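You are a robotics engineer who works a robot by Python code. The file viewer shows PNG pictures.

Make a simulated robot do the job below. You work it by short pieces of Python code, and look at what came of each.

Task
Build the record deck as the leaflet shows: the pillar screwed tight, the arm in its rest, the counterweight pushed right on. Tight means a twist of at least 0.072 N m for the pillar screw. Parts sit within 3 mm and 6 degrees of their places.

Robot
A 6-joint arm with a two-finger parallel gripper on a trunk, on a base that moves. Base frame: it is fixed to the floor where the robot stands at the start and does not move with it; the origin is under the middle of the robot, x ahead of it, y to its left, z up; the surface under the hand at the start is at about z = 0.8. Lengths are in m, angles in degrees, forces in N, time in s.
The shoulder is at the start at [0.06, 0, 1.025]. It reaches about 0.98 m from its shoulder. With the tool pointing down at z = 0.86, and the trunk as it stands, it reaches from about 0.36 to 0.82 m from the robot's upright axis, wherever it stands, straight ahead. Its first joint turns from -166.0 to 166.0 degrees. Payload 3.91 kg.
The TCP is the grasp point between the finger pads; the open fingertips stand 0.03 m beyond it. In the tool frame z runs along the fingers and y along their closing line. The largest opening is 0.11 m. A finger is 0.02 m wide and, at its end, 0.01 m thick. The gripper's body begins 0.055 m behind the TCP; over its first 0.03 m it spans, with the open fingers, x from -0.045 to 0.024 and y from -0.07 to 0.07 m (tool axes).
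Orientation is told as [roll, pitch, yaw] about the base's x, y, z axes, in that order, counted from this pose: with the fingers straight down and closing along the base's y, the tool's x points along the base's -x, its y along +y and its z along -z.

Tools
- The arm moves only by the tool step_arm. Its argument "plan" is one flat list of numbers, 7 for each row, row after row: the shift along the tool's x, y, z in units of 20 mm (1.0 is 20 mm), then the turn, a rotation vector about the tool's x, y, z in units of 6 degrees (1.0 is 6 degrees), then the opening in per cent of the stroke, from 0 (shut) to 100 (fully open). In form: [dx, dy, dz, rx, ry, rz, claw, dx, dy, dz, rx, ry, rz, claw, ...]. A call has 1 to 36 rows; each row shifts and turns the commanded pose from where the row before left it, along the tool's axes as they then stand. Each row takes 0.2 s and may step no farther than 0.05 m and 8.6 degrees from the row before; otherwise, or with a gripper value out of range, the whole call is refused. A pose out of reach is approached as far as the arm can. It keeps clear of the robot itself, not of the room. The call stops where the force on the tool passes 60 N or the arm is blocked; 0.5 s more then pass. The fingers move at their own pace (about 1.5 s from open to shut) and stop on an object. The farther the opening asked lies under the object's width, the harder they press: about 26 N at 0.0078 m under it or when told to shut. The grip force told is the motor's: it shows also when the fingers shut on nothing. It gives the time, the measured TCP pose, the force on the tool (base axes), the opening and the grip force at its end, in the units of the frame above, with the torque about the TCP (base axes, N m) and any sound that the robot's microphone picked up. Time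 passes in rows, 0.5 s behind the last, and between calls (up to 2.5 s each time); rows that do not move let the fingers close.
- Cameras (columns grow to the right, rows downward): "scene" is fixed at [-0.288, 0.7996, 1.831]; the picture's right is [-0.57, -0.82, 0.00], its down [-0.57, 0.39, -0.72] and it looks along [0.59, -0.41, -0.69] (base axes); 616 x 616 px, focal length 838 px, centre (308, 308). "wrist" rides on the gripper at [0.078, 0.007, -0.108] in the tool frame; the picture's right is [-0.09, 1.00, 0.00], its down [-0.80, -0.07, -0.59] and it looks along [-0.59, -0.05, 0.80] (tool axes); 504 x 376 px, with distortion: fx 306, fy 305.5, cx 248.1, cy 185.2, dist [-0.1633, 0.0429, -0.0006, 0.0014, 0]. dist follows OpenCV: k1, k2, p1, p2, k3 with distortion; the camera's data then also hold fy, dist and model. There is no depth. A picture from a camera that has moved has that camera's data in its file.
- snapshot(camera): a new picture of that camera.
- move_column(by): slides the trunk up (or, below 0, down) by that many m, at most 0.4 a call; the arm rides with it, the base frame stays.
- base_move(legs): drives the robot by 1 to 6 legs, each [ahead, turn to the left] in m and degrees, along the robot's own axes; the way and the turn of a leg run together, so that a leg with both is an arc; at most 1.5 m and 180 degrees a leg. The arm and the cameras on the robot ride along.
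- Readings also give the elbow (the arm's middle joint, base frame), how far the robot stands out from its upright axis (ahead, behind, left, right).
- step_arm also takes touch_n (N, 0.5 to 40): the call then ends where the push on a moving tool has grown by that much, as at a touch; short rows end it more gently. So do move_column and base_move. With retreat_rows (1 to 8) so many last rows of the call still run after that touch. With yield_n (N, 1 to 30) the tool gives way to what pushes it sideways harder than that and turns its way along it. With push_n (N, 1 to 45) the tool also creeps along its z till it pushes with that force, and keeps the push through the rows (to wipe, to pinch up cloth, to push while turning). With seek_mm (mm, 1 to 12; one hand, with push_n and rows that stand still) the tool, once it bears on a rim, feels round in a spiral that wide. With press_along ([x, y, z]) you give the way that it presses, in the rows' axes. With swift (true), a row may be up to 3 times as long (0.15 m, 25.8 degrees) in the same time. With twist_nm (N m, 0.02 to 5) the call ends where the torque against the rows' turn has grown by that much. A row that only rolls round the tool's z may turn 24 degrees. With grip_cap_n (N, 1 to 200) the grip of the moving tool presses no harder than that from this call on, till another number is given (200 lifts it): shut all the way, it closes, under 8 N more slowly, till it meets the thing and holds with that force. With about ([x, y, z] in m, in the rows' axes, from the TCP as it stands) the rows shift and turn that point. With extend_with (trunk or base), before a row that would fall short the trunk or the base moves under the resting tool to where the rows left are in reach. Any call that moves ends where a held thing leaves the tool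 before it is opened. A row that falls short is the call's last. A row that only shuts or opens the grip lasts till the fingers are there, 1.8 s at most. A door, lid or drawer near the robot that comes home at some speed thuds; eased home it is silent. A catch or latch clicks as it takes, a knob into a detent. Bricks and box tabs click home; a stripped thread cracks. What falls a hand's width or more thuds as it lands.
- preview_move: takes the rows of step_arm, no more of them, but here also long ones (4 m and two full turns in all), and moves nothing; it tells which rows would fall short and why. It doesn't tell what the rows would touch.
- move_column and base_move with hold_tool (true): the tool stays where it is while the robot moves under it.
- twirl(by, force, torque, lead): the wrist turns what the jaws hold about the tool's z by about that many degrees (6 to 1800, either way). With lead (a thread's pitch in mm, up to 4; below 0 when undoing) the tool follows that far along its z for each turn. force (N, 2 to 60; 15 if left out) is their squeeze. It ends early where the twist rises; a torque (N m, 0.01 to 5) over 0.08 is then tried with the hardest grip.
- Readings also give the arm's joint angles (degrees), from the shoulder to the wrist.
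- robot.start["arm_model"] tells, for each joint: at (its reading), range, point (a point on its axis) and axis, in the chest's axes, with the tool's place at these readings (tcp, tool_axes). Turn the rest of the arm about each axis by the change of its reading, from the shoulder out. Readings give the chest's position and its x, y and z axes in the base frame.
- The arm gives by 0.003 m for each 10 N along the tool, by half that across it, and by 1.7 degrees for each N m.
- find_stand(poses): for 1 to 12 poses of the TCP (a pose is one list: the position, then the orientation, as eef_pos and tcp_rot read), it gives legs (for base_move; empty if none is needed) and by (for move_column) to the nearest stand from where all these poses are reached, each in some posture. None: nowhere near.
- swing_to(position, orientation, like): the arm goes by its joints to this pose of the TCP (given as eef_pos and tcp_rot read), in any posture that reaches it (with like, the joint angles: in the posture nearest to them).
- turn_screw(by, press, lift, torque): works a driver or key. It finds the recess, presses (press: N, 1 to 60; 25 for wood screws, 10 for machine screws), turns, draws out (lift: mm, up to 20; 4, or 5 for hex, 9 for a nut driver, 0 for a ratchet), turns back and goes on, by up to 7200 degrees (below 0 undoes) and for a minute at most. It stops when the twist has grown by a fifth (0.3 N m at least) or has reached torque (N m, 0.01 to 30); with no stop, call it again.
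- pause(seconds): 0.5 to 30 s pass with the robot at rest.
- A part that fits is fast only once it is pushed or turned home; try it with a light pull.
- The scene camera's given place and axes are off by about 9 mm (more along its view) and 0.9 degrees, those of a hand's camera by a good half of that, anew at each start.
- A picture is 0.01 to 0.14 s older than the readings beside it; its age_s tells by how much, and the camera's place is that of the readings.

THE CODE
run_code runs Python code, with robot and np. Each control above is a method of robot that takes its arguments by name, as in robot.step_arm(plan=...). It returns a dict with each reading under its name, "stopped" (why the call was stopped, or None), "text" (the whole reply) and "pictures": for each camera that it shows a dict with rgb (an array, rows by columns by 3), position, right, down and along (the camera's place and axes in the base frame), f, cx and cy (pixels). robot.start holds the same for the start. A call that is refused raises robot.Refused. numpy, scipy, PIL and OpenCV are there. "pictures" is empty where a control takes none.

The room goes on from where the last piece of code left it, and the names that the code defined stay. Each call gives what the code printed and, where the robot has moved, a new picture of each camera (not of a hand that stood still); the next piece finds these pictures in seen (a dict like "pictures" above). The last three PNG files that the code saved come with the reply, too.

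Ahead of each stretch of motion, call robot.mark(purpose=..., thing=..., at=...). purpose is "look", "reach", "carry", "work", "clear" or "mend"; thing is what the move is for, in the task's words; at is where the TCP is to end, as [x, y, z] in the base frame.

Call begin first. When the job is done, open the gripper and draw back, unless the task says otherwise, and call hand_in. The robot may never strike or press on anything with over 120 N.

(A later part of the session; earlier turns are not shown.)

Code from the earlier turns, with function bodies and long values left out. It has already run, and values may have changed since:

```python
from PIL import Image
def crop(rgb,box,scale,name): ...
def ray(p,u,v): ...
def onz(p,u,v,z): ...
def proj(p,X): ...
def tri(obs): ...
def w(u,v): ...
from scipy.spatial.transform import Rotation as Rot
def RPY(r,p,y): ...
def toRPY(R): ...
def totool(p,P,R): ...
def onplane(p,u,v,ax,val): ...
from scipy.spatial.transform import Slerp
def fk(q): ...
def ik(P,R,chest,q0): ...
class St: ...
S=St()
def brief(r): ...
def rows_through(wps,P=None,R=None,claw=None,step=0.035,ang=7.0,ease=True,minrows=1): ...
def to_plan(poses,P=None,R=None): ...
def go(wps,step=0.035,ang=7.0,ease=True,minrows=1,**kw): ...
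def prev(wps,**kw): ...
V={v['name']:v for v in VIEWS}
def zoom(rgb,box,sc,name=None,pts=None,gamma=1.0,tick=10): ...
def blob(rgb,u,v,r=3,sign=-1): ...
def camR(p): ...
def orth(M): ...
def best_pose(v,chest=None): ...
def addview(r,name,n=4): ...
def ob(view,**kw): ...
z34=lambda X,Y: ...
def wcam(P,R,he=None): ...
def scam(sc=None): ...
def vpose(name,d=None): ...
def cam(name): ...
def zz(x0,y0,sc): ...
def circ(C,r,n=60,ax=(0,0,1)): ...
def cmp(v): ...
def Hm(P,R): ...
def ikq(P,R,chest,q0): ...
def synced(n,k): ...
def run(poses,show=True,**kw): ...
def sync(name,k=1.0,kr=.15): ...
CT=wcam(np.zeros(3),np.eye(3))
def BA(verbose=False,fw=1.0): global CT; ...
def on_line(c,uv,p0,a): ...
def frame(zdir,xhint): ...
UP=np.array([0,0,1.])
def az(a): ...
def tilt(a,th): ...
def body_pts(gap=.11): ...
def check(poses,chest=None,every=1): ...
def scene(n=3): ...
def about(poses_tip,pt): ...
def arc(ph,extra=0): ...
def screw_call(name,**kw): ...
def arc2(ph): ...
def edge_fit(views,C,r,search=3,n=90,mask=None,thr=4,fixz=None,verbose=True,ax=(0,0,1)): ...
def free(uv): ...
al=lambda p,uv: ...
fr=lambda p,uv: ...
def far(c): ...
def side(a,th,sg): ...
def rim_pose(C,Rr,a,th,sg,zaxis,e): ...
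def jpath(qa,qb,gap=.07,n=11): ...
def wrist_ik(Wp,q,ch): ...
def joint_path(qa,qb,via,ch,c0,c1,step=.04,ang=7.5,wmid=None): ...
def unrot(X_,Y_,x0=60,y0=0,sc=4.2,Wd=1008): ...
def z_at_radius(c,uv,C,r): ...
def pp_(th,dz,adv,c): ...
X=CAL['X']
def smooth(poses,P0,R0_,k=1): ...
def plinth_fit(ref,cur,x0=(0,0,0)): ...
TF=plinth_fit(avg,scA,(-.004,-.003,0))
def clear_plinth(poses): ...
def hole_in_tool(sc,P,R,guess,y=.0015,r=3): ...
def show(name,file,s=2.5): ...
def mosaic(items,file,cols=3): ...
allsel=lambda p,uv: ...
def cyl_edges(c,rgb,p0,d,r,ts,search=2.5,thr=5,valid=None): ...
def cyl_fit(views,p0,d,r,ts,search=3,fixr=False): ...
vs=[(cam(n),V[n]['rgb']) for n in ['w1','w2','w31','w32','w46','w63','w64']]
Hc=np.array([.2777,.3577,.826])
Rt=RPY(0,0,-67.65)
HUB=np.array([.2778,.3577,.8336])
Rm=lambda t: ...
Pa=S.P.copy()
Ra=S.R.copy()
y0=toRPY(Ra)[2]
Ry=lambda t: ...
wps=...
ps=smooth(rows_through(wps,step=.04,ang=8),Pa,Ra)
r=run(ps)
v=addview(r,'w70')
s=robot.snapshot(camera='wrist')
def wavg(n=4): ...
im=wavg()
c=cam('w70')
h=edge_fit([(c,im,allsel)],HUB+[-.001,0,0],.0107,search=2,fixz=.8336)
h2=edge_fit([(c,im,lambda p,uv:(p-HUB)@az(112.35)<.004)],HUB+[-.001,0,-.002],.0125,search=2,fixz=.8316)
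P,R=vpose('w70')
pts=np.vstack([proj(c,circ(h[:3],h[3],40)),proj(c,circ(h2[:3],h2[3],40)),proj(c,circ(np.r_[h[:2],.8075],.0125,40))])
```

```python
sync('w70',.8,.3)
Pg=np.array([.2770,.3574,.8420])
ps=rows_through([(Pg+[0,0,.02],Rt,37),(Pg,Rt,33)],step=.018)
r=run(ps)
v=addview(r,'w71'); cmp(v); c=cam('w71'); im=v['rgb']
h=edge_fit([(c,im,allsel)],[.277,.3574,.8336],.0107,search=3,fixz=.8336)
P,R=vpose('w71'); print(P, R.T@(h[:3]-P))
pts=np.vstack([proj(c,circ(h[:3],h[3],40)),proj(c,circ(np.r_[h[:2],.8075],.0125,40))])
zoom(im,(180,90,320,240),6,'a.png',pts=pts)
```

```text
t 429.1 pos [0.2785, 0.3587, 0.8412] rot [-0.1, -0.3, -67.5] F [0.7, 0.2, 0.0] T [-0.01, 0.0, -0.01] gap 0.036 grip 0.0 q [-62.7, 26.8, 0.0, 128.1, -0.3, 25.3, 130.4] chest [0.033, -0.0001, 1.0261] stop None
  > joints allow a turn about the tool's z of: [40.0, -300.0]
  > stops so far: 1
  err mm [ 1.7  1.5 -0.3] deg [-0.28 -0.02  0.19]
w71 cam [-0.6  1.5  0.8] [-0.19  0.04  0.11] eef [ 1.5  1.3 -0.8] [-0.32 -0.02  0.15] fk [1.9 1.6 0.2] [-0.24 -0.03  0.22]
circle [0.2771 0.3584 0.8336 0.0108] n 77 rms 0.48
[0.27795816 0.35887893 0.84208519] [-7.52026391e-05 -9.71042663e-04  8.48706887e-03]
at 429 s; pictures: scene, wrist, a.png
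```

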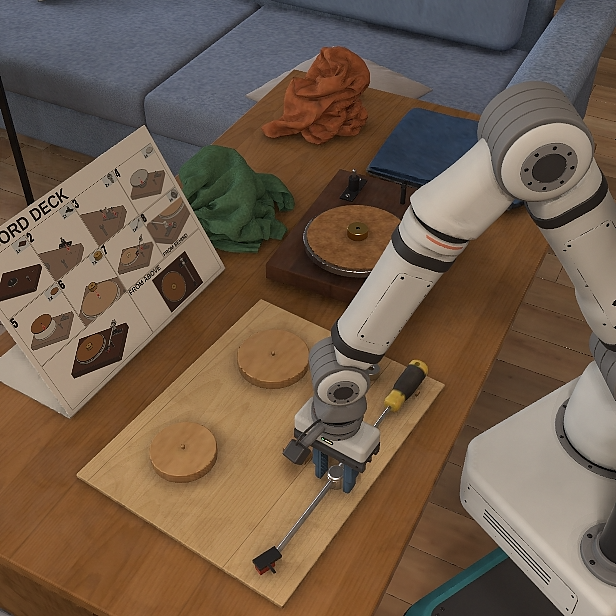

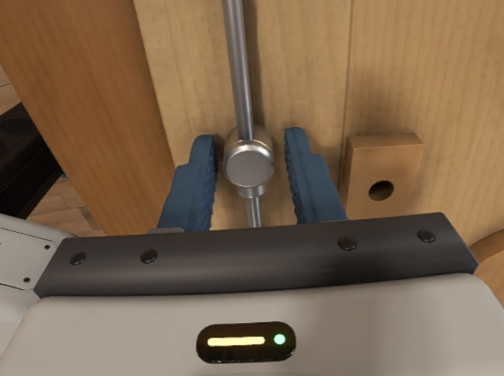

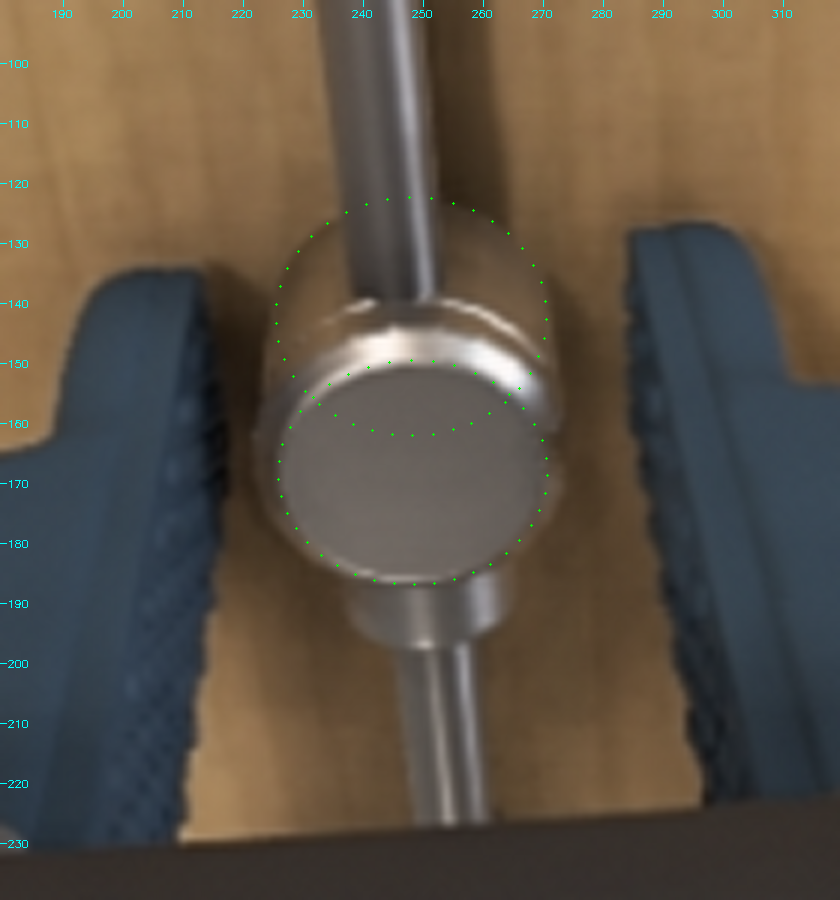

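```python
Pc=S.P-.0012*S.R[:,1]
r=run([(Pc,S.R.copy(),28),(Pc,S.R.copy(),0)])
v=addview(r,'w72'); cmp(v); c=cam('w72'); im=v['rgb']
h=edge_fit([(c,im,allsel)],[.277,.3584,.8336],.0107,search=3,fixz=.8336)
P,R=vpose('w72'); print(P, R.T@(h[:3]-P))
pts=np.vstack([proj(c,circ(h[:3],h[3],40)),proj(c,circ(np.r_[h[:2],.8075],.0125,40))])
zoom(im,(180,90,320,240),6,'a.png',pts=pts)
```

```text
t 429.8 pos [0.2776, 0.3578, 0.8422] rot [0.0, -0.3, -67.5] F [0.3, 0.2, 0.0] T [-0.08, -0.01, -0.04] gap 0.0253 grip 26.2 q [-62.7, 26.7, 0.0, 128.3, -0.3, 25.1, 130.4] chest [0.033, -0.0002, 1.0261] stop None
  > joints allow a turn about the tool's z of: [40.0, -300.0]
  > stops so far: 1
  err mm [2.2 1.1 0.2] deg [-0.21 -0.09  0.19]
w72 cam [0.7 1.1 2.1] [-0.17 -0.03  0.19] eef [1.7 0.9 0.2] [-0.28 -0.11  0.15] fk [2.7 1.3 0.3] [-0.15 -0.07  0.22]
circle [0.2777 0.3577 0.8336 0.0109] n 79 rms 0.49
[0.27758179 0.35802886 0.8428692 ] [-3.22504400e-04 -1.83931393e-05  9.27041403e-03]
at 430 s; pictures: scene, wrist, a.png
```

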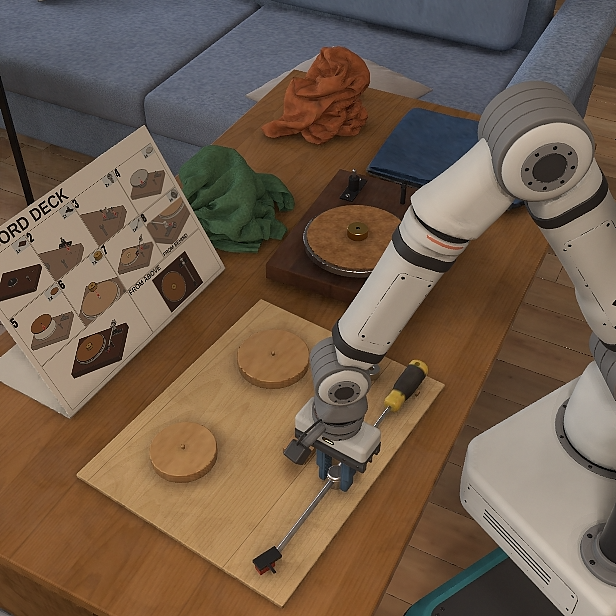

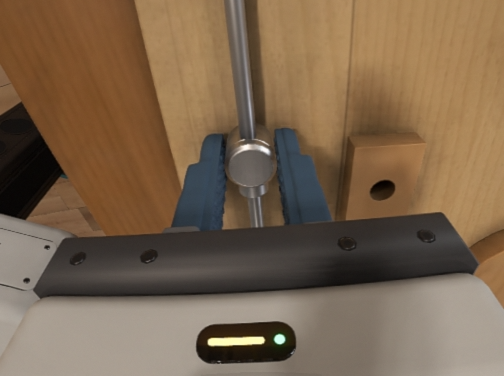

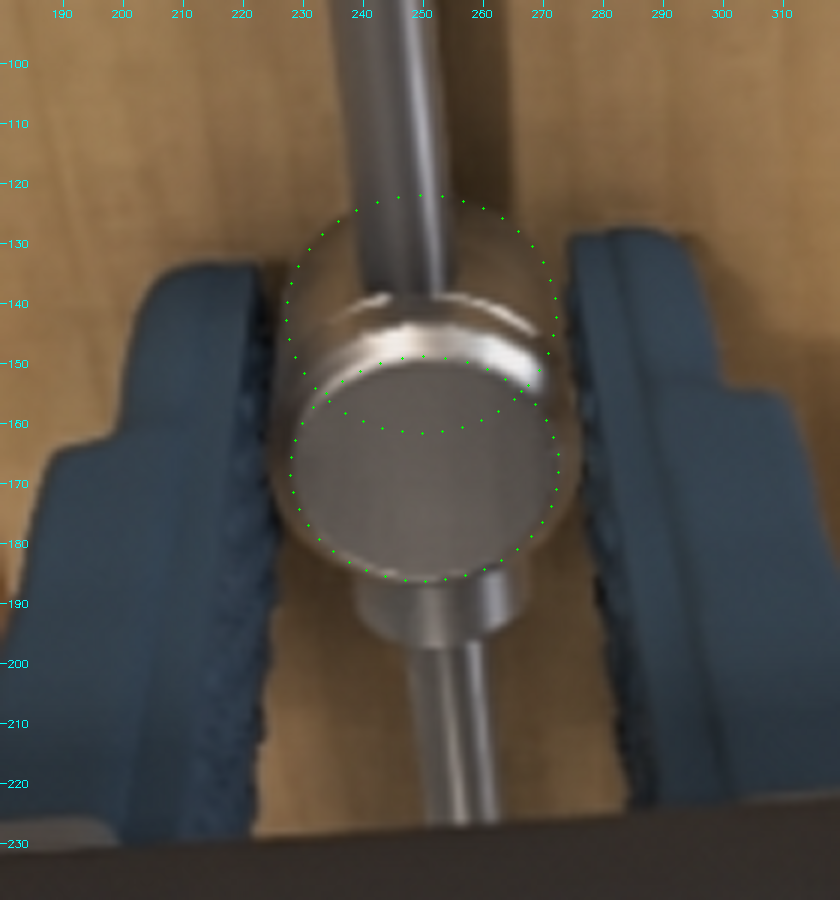

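```python
print({k:np.round(v_,4) for k,v_ in X.items()})
PIN=np.array([.815,-.0606,.8925])
ims=[]
for n,(x0,y0) in zip(['w65','w69'],[(55,150),(20,160)]):
    c=cam(n)
    pts=np.vstack([proj(c,circ(PIN,.003,16)),proj(c,circ(np.r_[PIN[:2],.874],.011,30)),proj(c,circ(np.r_[PIN[:2],.8488],.011,30))])
    ims.append(zoom(V[n]['rgb'],(x0,y0,x0+100,y0+85),6,pts=pts,gamma=.55))
Image.fromarray(np.hstack(ims)).save('a.png')
# tube in hand
cT=dict(CT); 
e=cyl_edges(CT,V['w72']['rgb'],np.array([0,0,.0175]),np.array([1.,0,0]),.0035,np.r_[np.arange(-.04,-.024,.002),np.arange(.024,.075,.003)])
for t,s,uv in e:
    o,d=ray(CT,*uv); p=o+d*(.0175-o[2])/d[2]; print(s,(p*1000).round(1),end='; ')
```

```text
{'A': array([0.3596, 0.3165, 0.8255]), 'B': array([0.3296, 0.39  , 0.8241]), 'C': array([0.355 , 0.4003, 0.8258]), 'D': array([0.3856, 0.3271, 0.8254]), 'H0': array([ 0.8187, -0.0613,  0.8443]), 'HL': array([ 0.8344, -0.0871,  0.8441]), 'HR': array([ 0.8034, -0.0354,  0.8444]), 'S1': array([ 0.8343, -0.0868,  0.8551]), 'S2': array([ 0.8026, -0.0354,  0.8575]), 'cw': array([0.4181, 0.1888, 0.8242]), 'db': array([0.3   , 0.3039, 0.8174]), 'dh': array([0.3635, 0.1415, 0.8397]), 'dj': array([0.3327, 0.2243, 0.8222]), 'hL': array([0.3692, 0.3307, 0.8256]), 'hR': array([0.3462, 0.3861, 0.8255]), 'hub': array([0.2778, 0.3577, 0.8334]), 'mat': array([0.5303, 0.3059, 0.8313]), 'pin': array([0.3579, 0.3585, 0.8692]), 'pl3': array([ 0.6851, -0.2136,  0.8403]), 'plat': array([0.4424, 0.5171, 0.84  ]), 'plb': array([0.5072, 0.0819, 0.8133]), 'plt': array([0.5067, 0.0812, 0.8453]), 'ptop': array([ 0.8186, -0.0609,  0.8925]), 'puck': array([0.3138, 0.4542, 0.8248]), 'rb': array([ 0.7275, -0.1154,  0.8429]), 's1': array([0.3865, 0.2895, 0.82  ]), 's2': array([0.404 , 0.248 , 0.8196]), 'sp': array([0.6712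, 0.04  , 0.8811]), 'st1': array([0.4   , 0.2307, 0.8126]), 'st2': array([0.3722, 0.2994, 0.8116]), 'st2b': array([0.3717, 0.2994, 0.8078]), 'stub': array([0.2965, 0.3118, 0.826 ]), 'sub': array([0.672 , 0.0404, 0.8456]), 'tr1': array([0.676 , 0.2419, 0.8082]), 'tr2': array([0.3359, 0.1024, 0.807 ])}
-1 [-39.9   3.8  17.5]; 1 [-40.2  -3.9  17.5]; -1 [-37.9   3.8  17.5]; 1 [-38.2  -3.9  17.5]; -1 [-35.9   3.7  17.5]; 1 [-36.2  -4.   17.5]; -1 [-33.9   3.7  17.5]; 1 [-34.2  -4.   17.5]; -1 [-31.9   3.7  17.5]; 1 [-32.2  -4.   17.5]; -1 [-29.9   3.6  17.5]; 1 [-30.2  -4.1  17.5]; -1 [-27.9   3.7  17.5]; 1 [-28.2  -4.1  17.5]; -1 [-25.9   3.8  17.5]; 1 [-26.1  -4.   17.5]; -1 [24.1  4.  17.5]; 1 [23.9 -3.7 17.5]; -1 [27.1  3.8 17.5]; 1 [26.9 -3.6 17.5]; -1 [30.1  4.  17.5]; 1 [29.9 -3.4 17.5]; -1 [33.1  3.9 17.5]; 1 [33.  -3.4 17.5]; -1 [36.   3.9 17.5]; 1 [36.  -3.5 17.5]; -1 [39.   4.1 17.5]; 1 [39.  -3.5 17.5]; -1 [42.   3.9 17.5]; 1 [42.  -3.6 17.5]; -1 [45.   3.9 17.5]; 1 [45.  -3.5 17.5]; -1 [48.   3.9 17.5]; 1 [48.  -3.6 17.5]; -1 [51.   3.9 17.5]; 1 [51.  -3.7 17.5]; -1 [54.   3.8 17.5]; 1 [54.  -3.6 17.5]; -1 [57.   3.8 17.5]; 1 [57.  -3.5 17.5]; -1 [60.   3.9 17.5]; 1 [60.  -3.6 17.5]; -1 [63.   3.8 17.5]; 1 [63.  -3.6 17.5]; -1 [66.   3.8 17.5]; 1 [66.  -3.8 17.5]; -1 [69.   3.8 17.5]; 1 [69.  -3.7 17.5]; 1 [72.  -3.6 17.5];
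at 430 s; pictures: a.png
```

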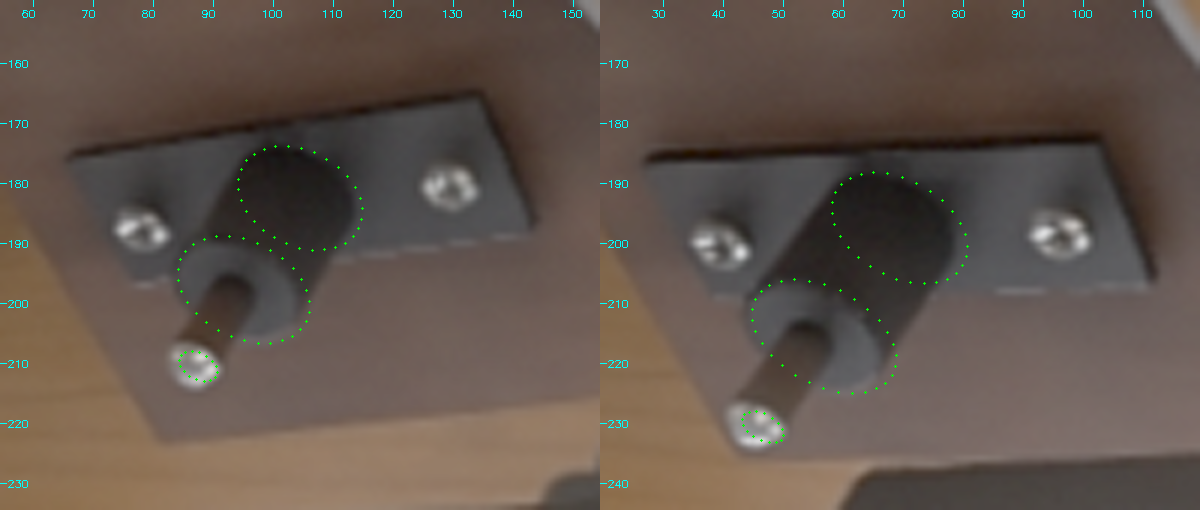

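```python
sync('w72',.6,.2)
Pa=S.P.copy();Ra=S.R.copy(); Rp=RPY(0,0,31.5)
Ry=lambda t:RPY(0,0,-67.65+t*(31.5+67.65))
wps=[(Pa+[0,0,.03],Ra,0),(Pa+[.012,-.008,.075],Ry(.02),0),(Pa+[.09,-.07,.125],Ry(.16),0),(np.r_[PIN[:2]+[-.045,.035],.972],Ry(.97),0),(np.r_[PIN[:2]+[-.004,.003],.962],Rp,0),(np.r_[PIN[:2],.942],Rp,0)]
ps=smooth(rows_through(wps,step=.032,ang=6),Pa,Ra)
ps=ps[:-1]+[((ps[-2][0]+3*ps[-1][0])/4,Rp,0),ps[-1]]
check(ps,every=3)
print([(p+.19*R[:,0]+.035*R[:,2]).round(2).tolist() for p,R,c in ps[::3]])
print(robot.preview_move(plan=to_plan(ps))['text'])
robot.mark(purpose='carry',thing='tonearm',at=[.815,-.0606,.909])
r=run(ps)
v=addview(r,'w73'); cmp(v); c=cam('w73'); im=v['rgb']
pts=np.vstack([proj(c,circ(np.r_[PIN[:2],.874],.011,30)),proj(c,circ(np.r_[PIN[:2],.8488],.011,30)),proj(c,[TF(X['HL'])+[0,0,.007],TF(X['HR'])+[0,0,.007]])])
zoom(im,(180,60,320,210),7,'a.png',pts=pts,gamma=.6)
```

```text
0 [0.278 0.357 0.862] [-62.6  23.9 128.3  -0.   27.8 130.1] 0.0 low [0.283 0.37  0.832]
3 [0.311 0.332 0.931] [-56.8  14.8 126.9   0.   38.3 118.6] 0.0 low [0.315 0.324 0.901]
6 [0.377 0.28  0.966] [-44.6  11.3 124.9   0.   43.9  94.3] 0.0 low [0.383 0.272 0.936]
9 [0.45  0.223 0.968] [-32.1  13.6 121.    0.   45.4  67.3] 0.0 low [0.458 0.217 0.938]
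12 [0.523 0.166 0.969] [-21.2  18.3 113.8   0.   47.9  41.9] 0.0 low [0.532 0.163 0.939]
15 [0.596 0.109 0.97 ] [-12.3  24.6 103.6   0.   51.8  18.4] 0.0 low [0.606 0.108 0.94 ]
18 [0.669 0.053 0.971] [-5.2 32.5 90.1  0.  57.4 -3.3] 0.0 low [0.679 0.054 0.941]
21 [ 0.743 -0.004  0.972] [  0.4  42.4  72.2  -0.   65.4 -23.5] 0.0 low [ 0.752 -0.     0.942]
24 [ 0.808 -0.055  0.956] [  4.4  55.2  50.3  -0.   74.5 -35.5] 0.0 low [ 0.816 -0.05   0.926]
26 [ 0.815 -0.061  0.942] [  4.8  57.6  47.9  -0.   74.6 -36.3] 0.0 low [ 0.824 -0.055  0.912]
[[0.21, 0.53, 0.83], [0.22, 0.5, 0.9], [0.25, 0.42, 0.93], [0.29, 0.33, 0.93], [0.35, 0.23, 0.93], [0.41, 0.13, 0.94], [0.48, 0.02, 0.94], [0.57, -0.08, 0.94], [0.64, -0.15, 0.92]]
every row is in reach
t 435.7 pos [0.8149, -0.0611, 0.9421] rot [0.0, 0.0, 31.5] F [0.4, 0.0, -0.6] T [0.09, -0.02, -0.01] gap 0.0258 grip 25.8 q [4.8, 57.6, 0.0, 47.7, 0.2, 74.6, -36.4] chest [0.0332, -0.0004, 1.0261] stop None
  > joints allow a turn about the tool's z of: [200.0, -130.0]
  > stops so far: 1
  err mm [ 0.4 -0.1  0.3] deg [ 0.09 -0.06  0.02]
w73 cam [ 1.1 -0.1  0. ] [ 0.21 -0.03  0.01] eef [-0.1 -0.5  0.1] [0. 0. 0.] fk [0.9 0.3 0.4] [ 0.18 -0.12  0.05]
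at 436 s; pictures: scene, wrist, a.png
```

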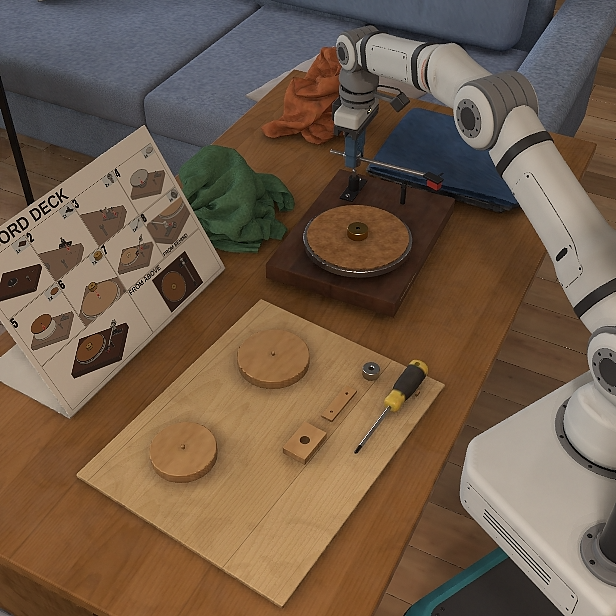

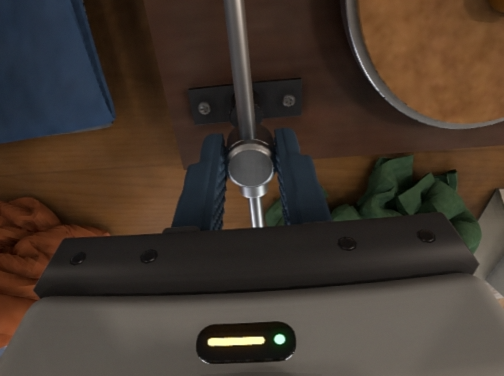

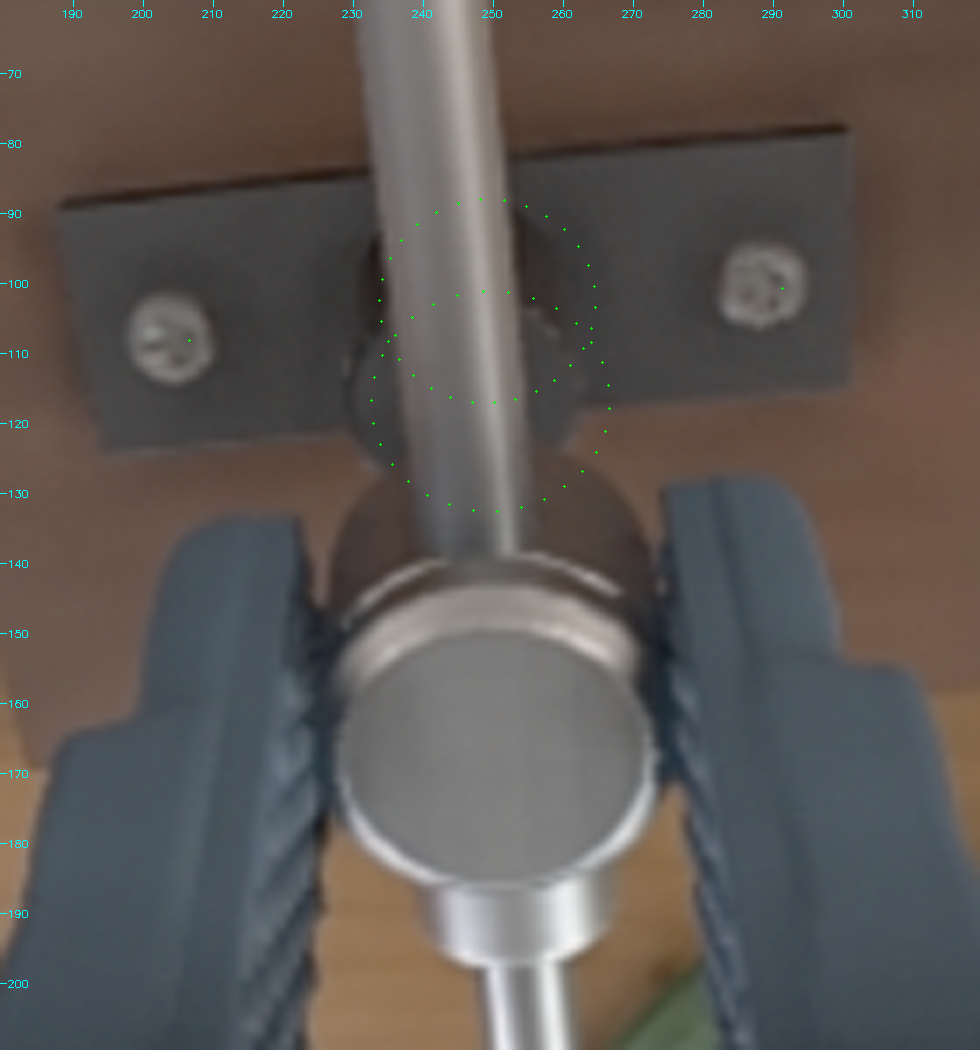

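```python
f7=zz(180,60,7)
a_=onz(c,*f7(171,337),.8514); b_=onz(c,*f7(762,285),.8514)
print(a_,b_,np.linalg.norm(a_-b_),(a_+b_)/2,np.degrees(np.arctan2(*(b_-a_)[[1,0]])))
fl=[onz(c,*f7(*p),.8488) for p in[(62,213),(848,133),(104,452),(850,383)]]
print(np.round(fl,4),np.mean(fl,0), np.degrees(np.arctan2(*(fl[1]-fl[0])[[1,0]])),np.degrees(np.arctan2(*(fl[3]-fl[2])[[1,0]])))
P,R=vpose('w73')
hT=edge_fit([(CT,im,allsel)],[-.0003,0,.009],.0109,search=2,fixz=.009)
print('hub',P+R@np.r_[hT[:2],.035], toRPY(R))
e=cyl_edges(CT,V['w73']['rgb'],np.array([0,0,.0175]),np.array([1.,0,0]),.0038,np.r_[np.arange(.04,.075,.005)])
for t,s,uv in e:
    o,d=ray(CT,*uv); p=o+d*(.0175-o[2])/d[2]; print(s,(p*1000).round(1),end='; ')
sc=scene(6); cs=scam()
tube=[P+R@np.array([t,0,.0175]) for t in np.arange(-.05,.19,.01)]
zoom(sc,(320,130,460,220),8,'a.png',pts=np.vstack([proj(cs,tube),proj(cs,[PIN,[.7287,-.1214,.8955],[.7211,-.109,.8955]])]),gamma=.6)
```

```text
[ 0.83131581 -0.0885164   0.8514    ] [ 0.8000149  -0.03729051  0.8514    ] 0.06003198552261586 [ 0.81566536 -0.06290346  0.8514    ] 121.42646840386445
[[ 0.8248 -0.1033  0.8488]
 [ 0.7832 -0.0369  0.8488]
 [ 0.8476 -0.09    0.8488]
 [ 0.8059 -0.0228  0.8488]] [ 0.81536391 -0.06325502  0.8488    ] 122.06366363465676 121.84555562013121
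circle [-0.0002 -0.0001  0.009   0.0109] n 90 rms 0.53
hub [ 0.81590563 -0.06059754  0.90719711] [ 0.08726498 -0.12349395 31.52357889]
-1 [40.   4.2 17.5]; 1 [39.9 -4.5 17.5]; -1 [45.   4.1 17.5]; 1 [44.9 -4.3 17.5]; -1 [50.   4.  17.5]; 1 [50.  -4.3 17.5]; -1 [55.   3.9 17.5]; 1 [55.  -4.3 17.5]; -1 [60.   3.9 17.5]; 1 [60.  -4.2 17.5]; -1 [65.   3.9 17.5]; 1 [65.  -4.4 17.5]; -1 [70.   3.9 17.5]; 1 [70.  -4.4 17.5];
at 436 s; pictures: a.png
```

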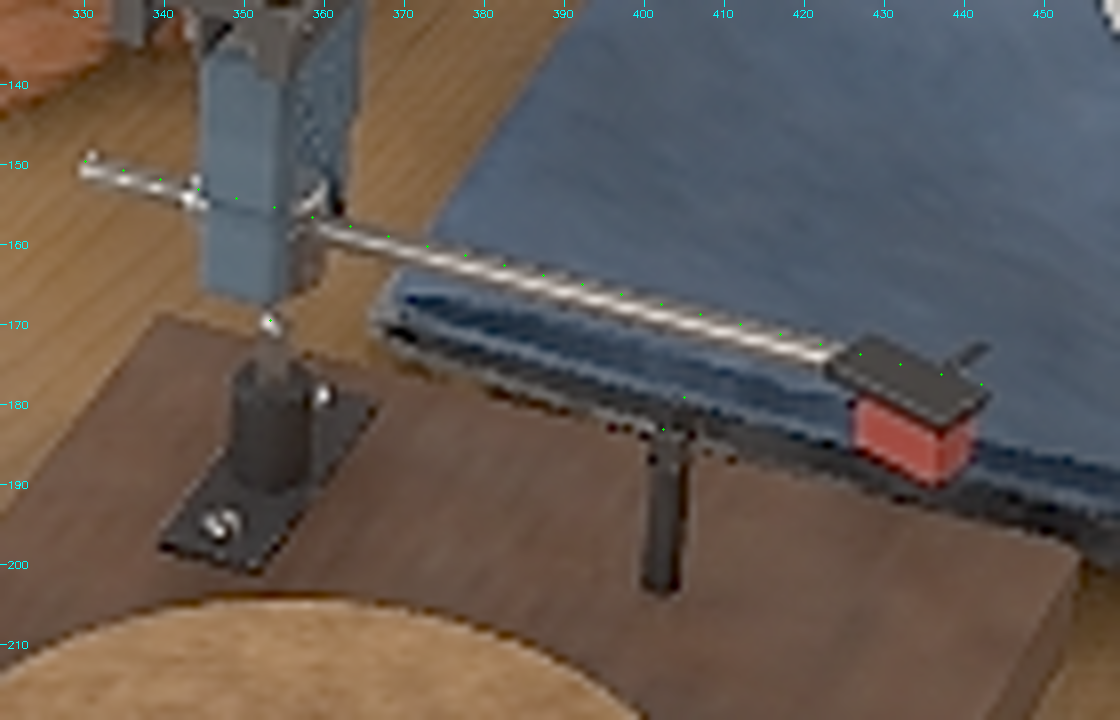

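```python
def pillar_tool(name,guess=None,file='a.png'):
    """screw heads' middles in this view -> pin in tool frame"""
    c=cam(name); im=V[name]['rgb']; P,R=vpose(name); out=[]
    for s in(-1,1):
        g=(PIN2 if guess is None else guess)+s*.03*az(121.45); g=np.r_[g[:2],.8514]
        u,v_=proj(c,g)[0]
        for it in range(3):
            yy,xx=np.mgrid[int(v_)-11:int(v_)+12,int(u)-11:int(u)+12]; I=im[yy,xx].astype(float).mean(2); bg=np.percentile(I,25)
            w_=np.clip((I-bg-6)/10,0,1)*(np.hypot(xx-u,yy-v_)<10); u,v_=(w_*xx).sum()/w_.sum(),(w_*yy).sum()/w_.sum()
        out.append((onz(c,u,v_,.8514),(u,v_)))
    m=(out[0][0]+out[1][0])/2; d=out[1][0]-out[0][0]
    print('screws px',np.round([o[1] for o in out],1).tolist(),'mid',m.round(4),'len',np.linalg.norm(d).round(4),'az',np.degrees(np.arctan2(d[1],d[0])).round(2))
    return m,[o[1] for o in out]
PIN2=np.array([.8155,-.063,.8925])
pillar_tool('w73')
r=go([(S.P+[-.0004,-.0024,-.007],Rp,0),(S.P+[-.0004,-.0024,-.0115],Rp,0)],step=.006,ease=False)
v=addview(r,'w74'); cmp(v); c=cam('w74'); im=v['rgb']; P,R=vpose('w74')
m,px=pillar_tool('w74'); hb=P+R@np.array([-.0002,-.0001,.035]); print('hub',hb.round(4),'pin-hub mm',((m-hb)*1000).round(1))
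zoom(im,(180,60,320,210),7,'a.png',pts=np.vstack([px,proj(c,circ(np.r_[m[:2],.874],.011,30))]),gamma=.6)
```

```text
screws px [[203.6, 108.0], [288.6, 100.3]] mid [ 0.8158 -0.0629  0.8514] len 0.0605 az 121.54
t 436.6 pos [0.8142, -0.0627, 0.9301] rot [0.0, 0.0, 31.7] F [0.3, 0.3, -0.6] T [0.05, -0.08, 0.0] gap 0.0258 grip 25.9 q [5.0, 58.3, 0.0, 48.2, 0.0, 73.5, -36.8] chest [0.0333, -0.0004, 1.0261] stop None
  > joints allow a turn about the tool's z of: [200.0, -130.0]
  > stops so far: 1
  err mm [ 0.6 -0.1 -0.3] deg [-0.   -0.    0.25]
w74 cam [1.2 0.2 0.2] [-0.02  0.02  0.28] eef [-0.4  0.3 -0.4] [0.  0.  0.2] fk [ 1.6 -0.6 -0.1] [-0.   -0.01  0.3 ]
screws px [[207.1, 115.7], [295.9, 108.8]] mid [ 0.815  -0.0616  0.8514] len 0.0604 az 121.27
hub [ 0.8156 -0.063   0.8954] pin-hub mm [ -0.7   1.4 -44. ]
at 437 s; pictures: scene, wrist, a.png
```

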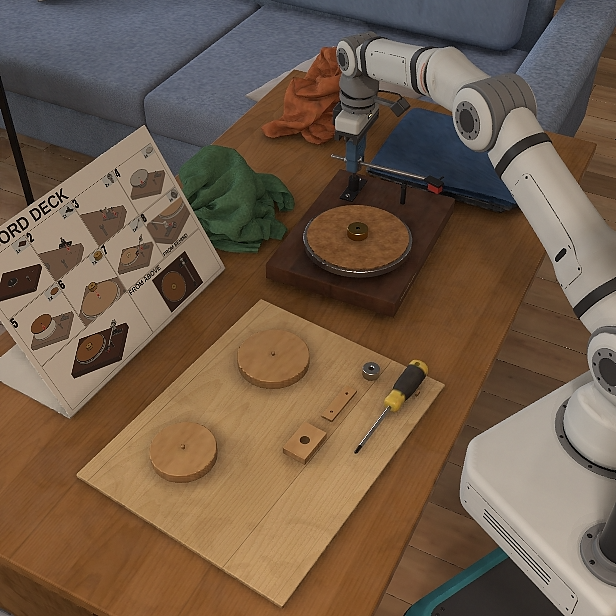

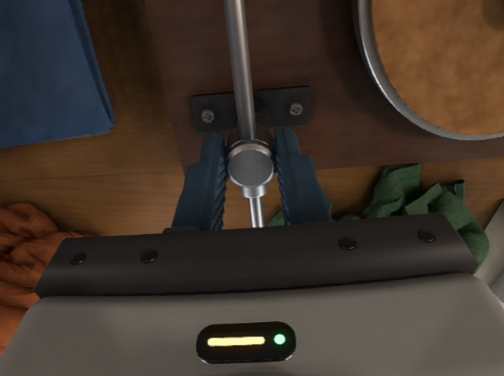

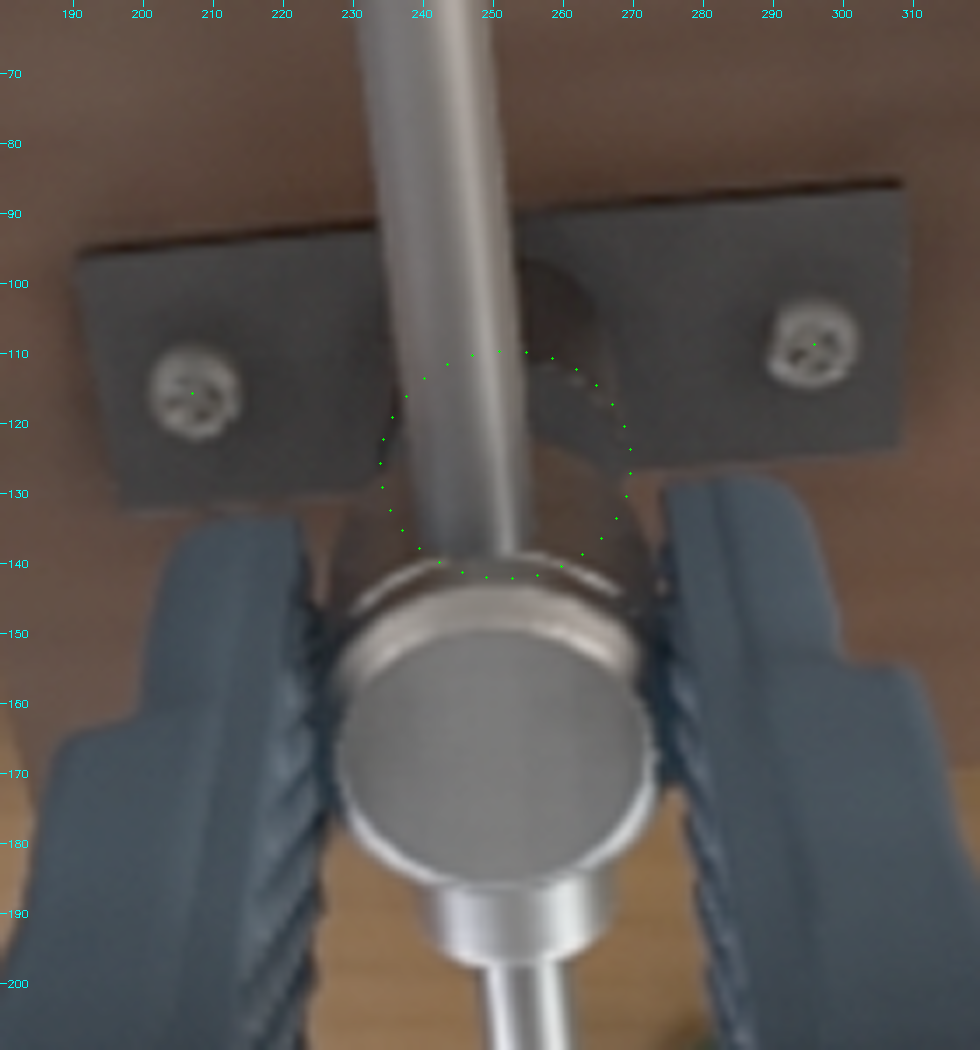

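```python
Pq=S.P+[-.0004,.0008,0]
ps=[(np.r_[Pq[:2],z],Rp,0) for z in [.929,.927,.925,.9225,.92,.917,.914,.912,.9105,.909,.908,.907,.906]]
r=run(ps,touch_n=5)
v=addview(r,'w75'); cmp(v); c=cam('w75'); im=v['rgb']; P,R=vpose('w75')
m,px=pillar_tool('w75'); hb=P+R@np.array([-.0002,-.0001,.035]); print('hub',hb.round(4),'pin-hub mm',((m-hb)*1000).round(1))
zoom(im,(180,60,320,210),7,'a.png',pts=np.vstack([px]),gamma=.6)
sc=scene(6); zoom(sc,(320,130,460,220),8,'b.png',gamma=.6)
```

```text
t 439.8 pos [0.8141, -0.0615, 0.909] rot [0.0, 0.0, 31.7] F [-2.2, -0.2, 1.6] T [0.02, -0.02, 0.0] gap 0.0258 grip 26.1 q [4.9, 59.4, 0.0, 49.4, 0.0, 71.3, -36.7] chest [0.033, -0.0003, 1.026] stop stopped in row 13: the force on the tool changed by as much as was asked; the commanded pose now lies on the row's line, as far along as the tool got
  > joints allow a turn about the tool's z of: [200.0, -130.0]
  > stops so far: 1
  > stopped in row 13: the force on the tool changed by as much as was asked; the commanded pose now lies on the row's line, as far along as the tool got
  err mm [0.8 0.4 2.9] deg [0.   0.05 0.25]
w75 cam [ 0.7 -0.3  0.3] [-0.1   0.06  0.22] eef [-0.1  0.7  0.1] [0.  0.  0.2] fk [ 1.7  0.  -0.1] [0.01 0.09 0.3 ]
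screws px [[202.2, 129.2], [298.8, 120.8]] mid [ 0.8145 -0.0618  0.8514] len 0.06 az 121.87
hub [ 0.8152 -0.0621  0.874 ] pin-hub mm [ -0.7   0.3 -22.6]
at 440 s; pictures: scene, wrist, a.png, b.png
```

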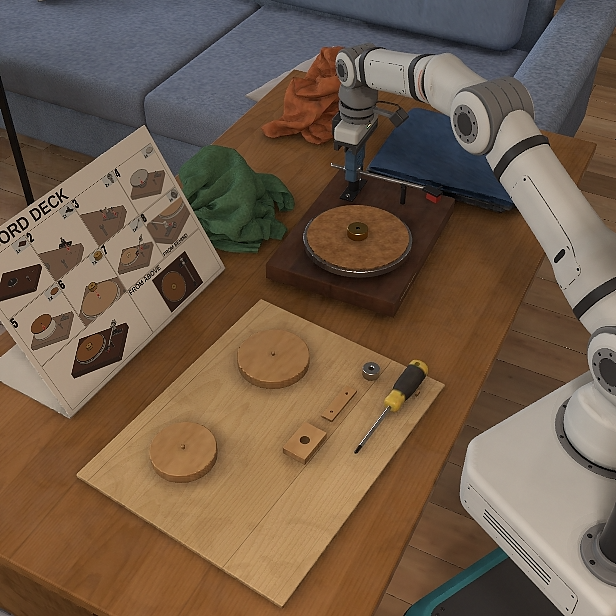

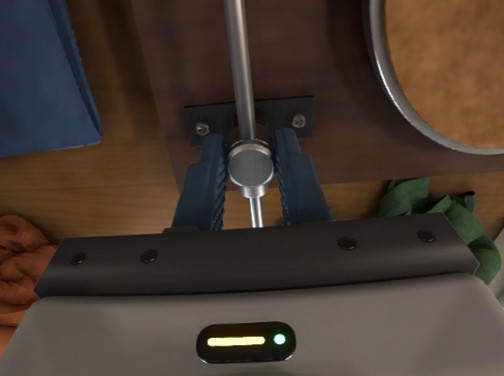

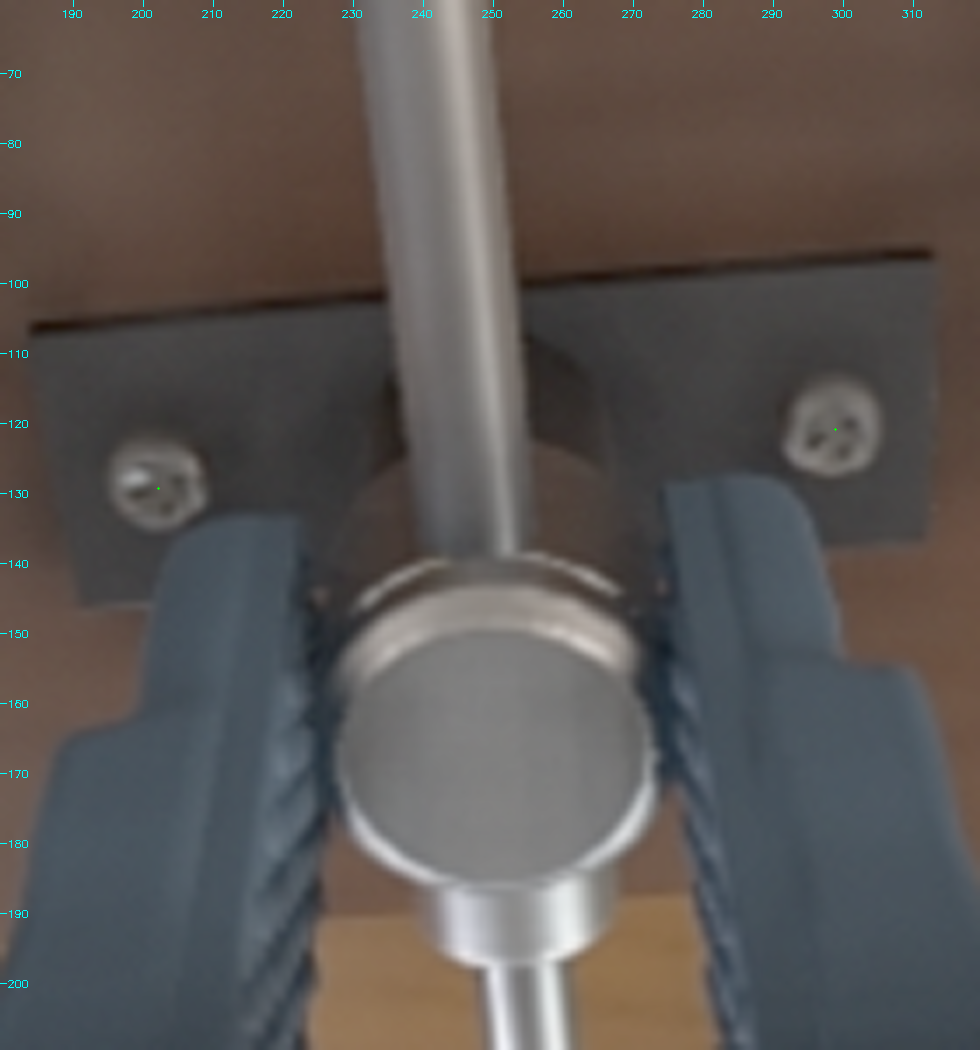

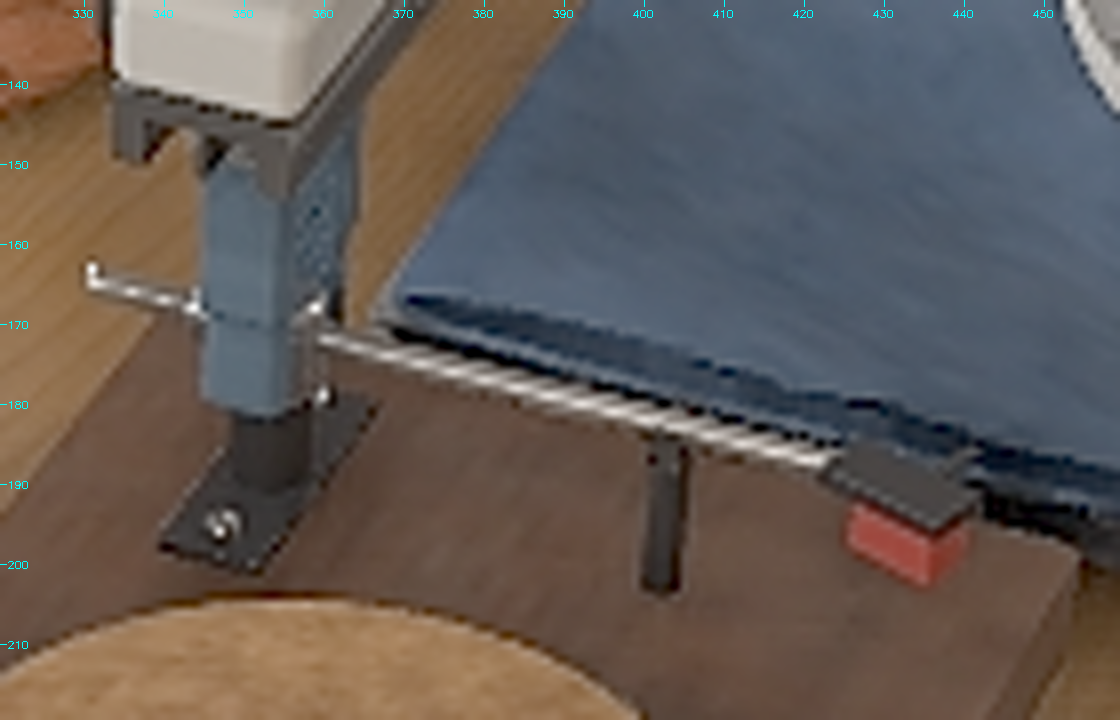

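```python
CW=np.array([.4181,.1888,.8158]); cwT=np.array([-.0054,0,.0256])
Rg=frame(tilt(202.4,35),UP); Pg=CW-Rg@cwT
AX=az(31.7)
PIN3=np.array([.8148,-.0619,.8925])
Rq=frame(tilt(31.7,55),-AX); 
print(Pg,toRPY(Rg),toRPY(Rq), Rg.T@-UP, Rq.T@AX)
Pq=lambda d:PIN3+d*AX-Rq@cwT
print(Pq(.0275),Pq(.07))
for u in[(70,417),(225,270)]: print(onz(scam(),*u,.802))
check([(Pg+[0,0,.03],Rg,40),(Pg,Rg,40)]); check([(Pq(.07)+[0,0,.05],Rq,25),(Pq(.07),Rq,25),(Pq(.0275),Rq,25)])
Pa=S.P.copy();Ra=S.R.copy()
sl=Slerp([0,1],Rot.from_matrix([Ra,Rg])); Ri=lambda t:sl(t).as_matrix()
Phov=Pg+[0,0,.028]+.006*az(22.4)
wps=[(Pa+[0,0,.03],Ra,40),(Pa+[-.025,.005,.05],Ri(.12),40),(np.array([.70,.0,.96]),Ri(.42),40),(np.array([.52,.17,.925]),Ri(.95),40),(Phov+[.012,.003,.025],Rg,40),(Phov,Rg,40)]
ps=smooth(rows_through(wps,claw=40,step=.035,ang=7),Pa,Ra)
check(ps); clear_plinth(ps); print()
for i,(p,R,c_) in enumerate(ps): print(i,proj(wcam(p,R),[[.7248,-.1165,.8925],PIN3,[.67,-.15,.8925]]).round().tolist())
```

```text
[0.43462439 0.19561086 0.83490698] [4.77083202e-15 5.50000000e+01 2.24000000e+01] [-6.36110936e-15 -3.50000000e+01  3.17000000e+01] [-8.19152044e-01 -2.77555756e-17  5.73576436e-01] [-8.19152044e-01  1.17985443e-17  5.73576436e-01]
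[ 0.82194088 -0.0574897   0.91037298] [ 0.85810035 -0.03515716  0.91037298]
[0.61191503 0.63024657 0.802     ]
[0.78606045 0.25337675 0.802     ]
0 [0.435 0.196 0.865] [-27.6  47.7  98.    4.3  89.1   2.9] 0.0 low [0.426 0.168 0.84 ]
1 [0.435 0.196 0.835] [-27.6  51.1  97.4   4.3  86.5   2.7] 0.0 low [0.426 0.168 0.81 ]
0 [ 0.858 -0.035  0.96 ] [  8.3  48.6  68.3  34.8  40.3 -62.4] 0.0 low [ 0.873 -0.042  0.93 ]
1 [ 0.858 -0.035  0.91 ] [  8.3  52.   70.1  38.6  36.2 -67.3] 0.0 low [ 0.873 -0.042  0.88 ]
2 [ 0.822 -0.057  0.91 ] [ 10.7  47.5  79.1  43.7  34.1 -75.2] 0.0 low [ 0.837 -0.064  0.88 ]
0 [ 0.811 -0.061  0.928] [  4.7  57.8  49.5  -0.5  73.5 -35.9] 0.0 low [ 0.835 -0.084  0.897]
1 [ 0.796 -0.057  0.946] [  4.   56.2  50.   -2.3  77.6 -34.2] 0.0 low [ 0.819 -0.08   0.916]
2 [ 0.772 -0.045  0.957] [  2.4  53.9  53.   -4.6  81.4 -31.5] 0.0 low [ 0.793 -0.07   0.925]
3 [ 0.745 -0.029  0.959] [  0.5  51.7  57.6  -6.5  84.1 -28.3] 0.0 low [ 0.762 -0.055  0.927]
4 [ 0.717 -0.01   0.959] [ -1.6  49.9  62.   -7.9  86.4 -25. ] 0.0 low [ 0.732 -0.038  0.927]
5 [0.691 0.01  0.957] [ -3.9  48.4  66.1  -8.6  88.5 -21.9] 0.0 low [ 0.703 -0.02   0.925]
6 [0.667 0.031 0.954] [ -6.2  47.4  69.7  -8.7  90.1 -18.7] 0.0 low [0.676 0.001 0.922]
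7 [0.643 0.054 0.949] [ -8.7  46.8  72.9  -8.3  91.7 -15.6] 0.0 low [0.65  0.022 0.918]
8 [0.619 0.076 0.944] [-11.2  46.4  75.8  -7.6  93.4 -12.6] 0.0 low [0.624 0.044 0.914]
9 [0.595 0.099 0.94 ] [-13.8  46.3  78.3  -6.5  95.1  -9.6] 0.0 low [0.598 0.065 0.91 ]
10 [0.571 0.122 0.935] [-16.3  46.4  80.4  -5.   96.8  -6.7] 0.0 low [0.572 0.087 0.906]
11 [0.547 0.144 0.93 ] [-18.9  46.8  82.3  -3.1  98.6  -3.9] 0.0 low [0.546 0.109 0.902]
12 [0.523 0.164 0.924] [-21.4  47.1  84.7  -1.1  99.3  -1.4] 0.0 low [0.52  0.128 0.897]
13 [0.497 0.18  0.912] [-23.7  47.1  88.1   0.9  97.9   0.6] 0.0 low [0.493 0.144 0.886]
14 [0.471 0.191 0.896] [-25.6  47.1  91.9   2.6  95.1   2. ] 0.0 low [0.466 0.155 0.871]
15 [0.451 0.198 0.879] [-27.   47.6  94.9   3.8  92.2   2.8] 0.0 low [0.446 0.161 0.854]
16 [0.44  0.198 0.863] [-27.6  48.5  96.7   4.2  89.7   2.9] 0.0 low [0.431 0.17  0.838]
0 0.053 0.053 | 1 0.071 0.058 | 2 0.081 0.061 | 3 0.083 0.062 | 4 0.083 0.061 | 5 0.081 0.059 | 6 0.077 0.056 | 7 0.073 0.052 | 8 0.069 0.048 | 9 0.065 0.044 | 10 0.062 0.041 | 11 0.058 0.054 | 12 0.062 0.06 | 13 0.07 0.063 | 14 0.069 0.075 | 15 0.072 0.085 | 16 0.073 0.088 | 
0 [[222.0, -73.0], [246.0, 149.0], [171.0, -570.0]]
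1 [[204.0, -32.0], [230.0, 155.0], [178.0, -221.0]]
2 [[173.0, 16.0], [203.0, 180.0], [151.0, -110.0]]
3 [[136.0, 62.0], [170.0, 211.0], [116.0, -45.0]]
4 [[102.0, 103.0], [137.0, 243.0], [82.0, 5.0]]
5 [[68.0, 137.0], [104.0, 273.0], [50.0, 46.0]]
6 [[33.0, 167.0], [68.0, 300.0], [17.0, 79.0]]
7 [[-1.0, 194.0], [31.0, 326.0], [-16.0, 109.0]]
8 [[-36.0, 220.0], [-9.0, 355.0], [-49.0, 137.0]]
9 [[-75.0, 246.0], [-60.0, 390.0], [-84.0, 163.0]]
10 [[-127.0, 275.0], [-152.0, 451.0], [-126.0, 189.0]]
11 [[-214.0, 315.0], [-376.0, 598.0], [-186.0, 217.0]]
12 [[-405.0, 391.0], [-1074.0, 1058.0], [-296.0, 253.0]]
13 [[-950.0, 598.0], [-3741.0, 2837.0], [-567.0, 322.0]]
14 [[-2865.0, 1337.0], [-16717.0, 11579.0], [-1372.0, 513.0]]
15 [[-9551.0, 3967.0], [-88689.0, 60355.0], [-3698.0, 1070.0]]
16 [[-28727.0, 11576.0], [-467162.0, 317968.0], [-9133.0, 2375.0]]
at 440 s; pictures: none, as the robot has not moved
```

```python
robot.mark(purpose='clear',thing='tonearm',at=[.745,-.029,.959])
ps[0]=(Pa+[0,0,.016],Ra,40)
r=run([(Pa,Ra,40)]+ps[:4])
v=addview(r,'w76'); cmp(v); c=cam('w76'); im=v['rgb']
zoom(im,(90,0,220,235),5,'a.png',gamma=.6,pts=proj(c,[PIN3-t*AX for t in np.arange(-.05,.16,.01)]))
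```

```text
t 441.8 pos [0.7463, -0.0293, 0.9585] rot [0.8, 14.5, 29.6] F [0.0, 0.0, 0.9] T [0.01, -0.01, -0.03] gap 0.0443 grip 0.0 q [0.5, 51.7, 0.0, 57.7, -6.5, 83.6, -28.6] chest [0.0332, -0.0006, 1.0261] stop None
  > joints allow a turn about the tool's z of: [200.0, -140.0]
  > stops so far: 1
  err mm [ 1.3 -0.5 -0.8] deg [ 0.09 -0.32  0.31]
w76 cam [ 2.3 -0.5  0.1] [ 0.12 -0.37  0.24] eef [ 1.4 -0.5 -0.9] [ 0.05 -0.3   0.28] fk [ 1.3 -0.5 -0.8] [ 0.12 -0.34  0.34]
at 442 s; pictures: scene, wrist, a.png
```

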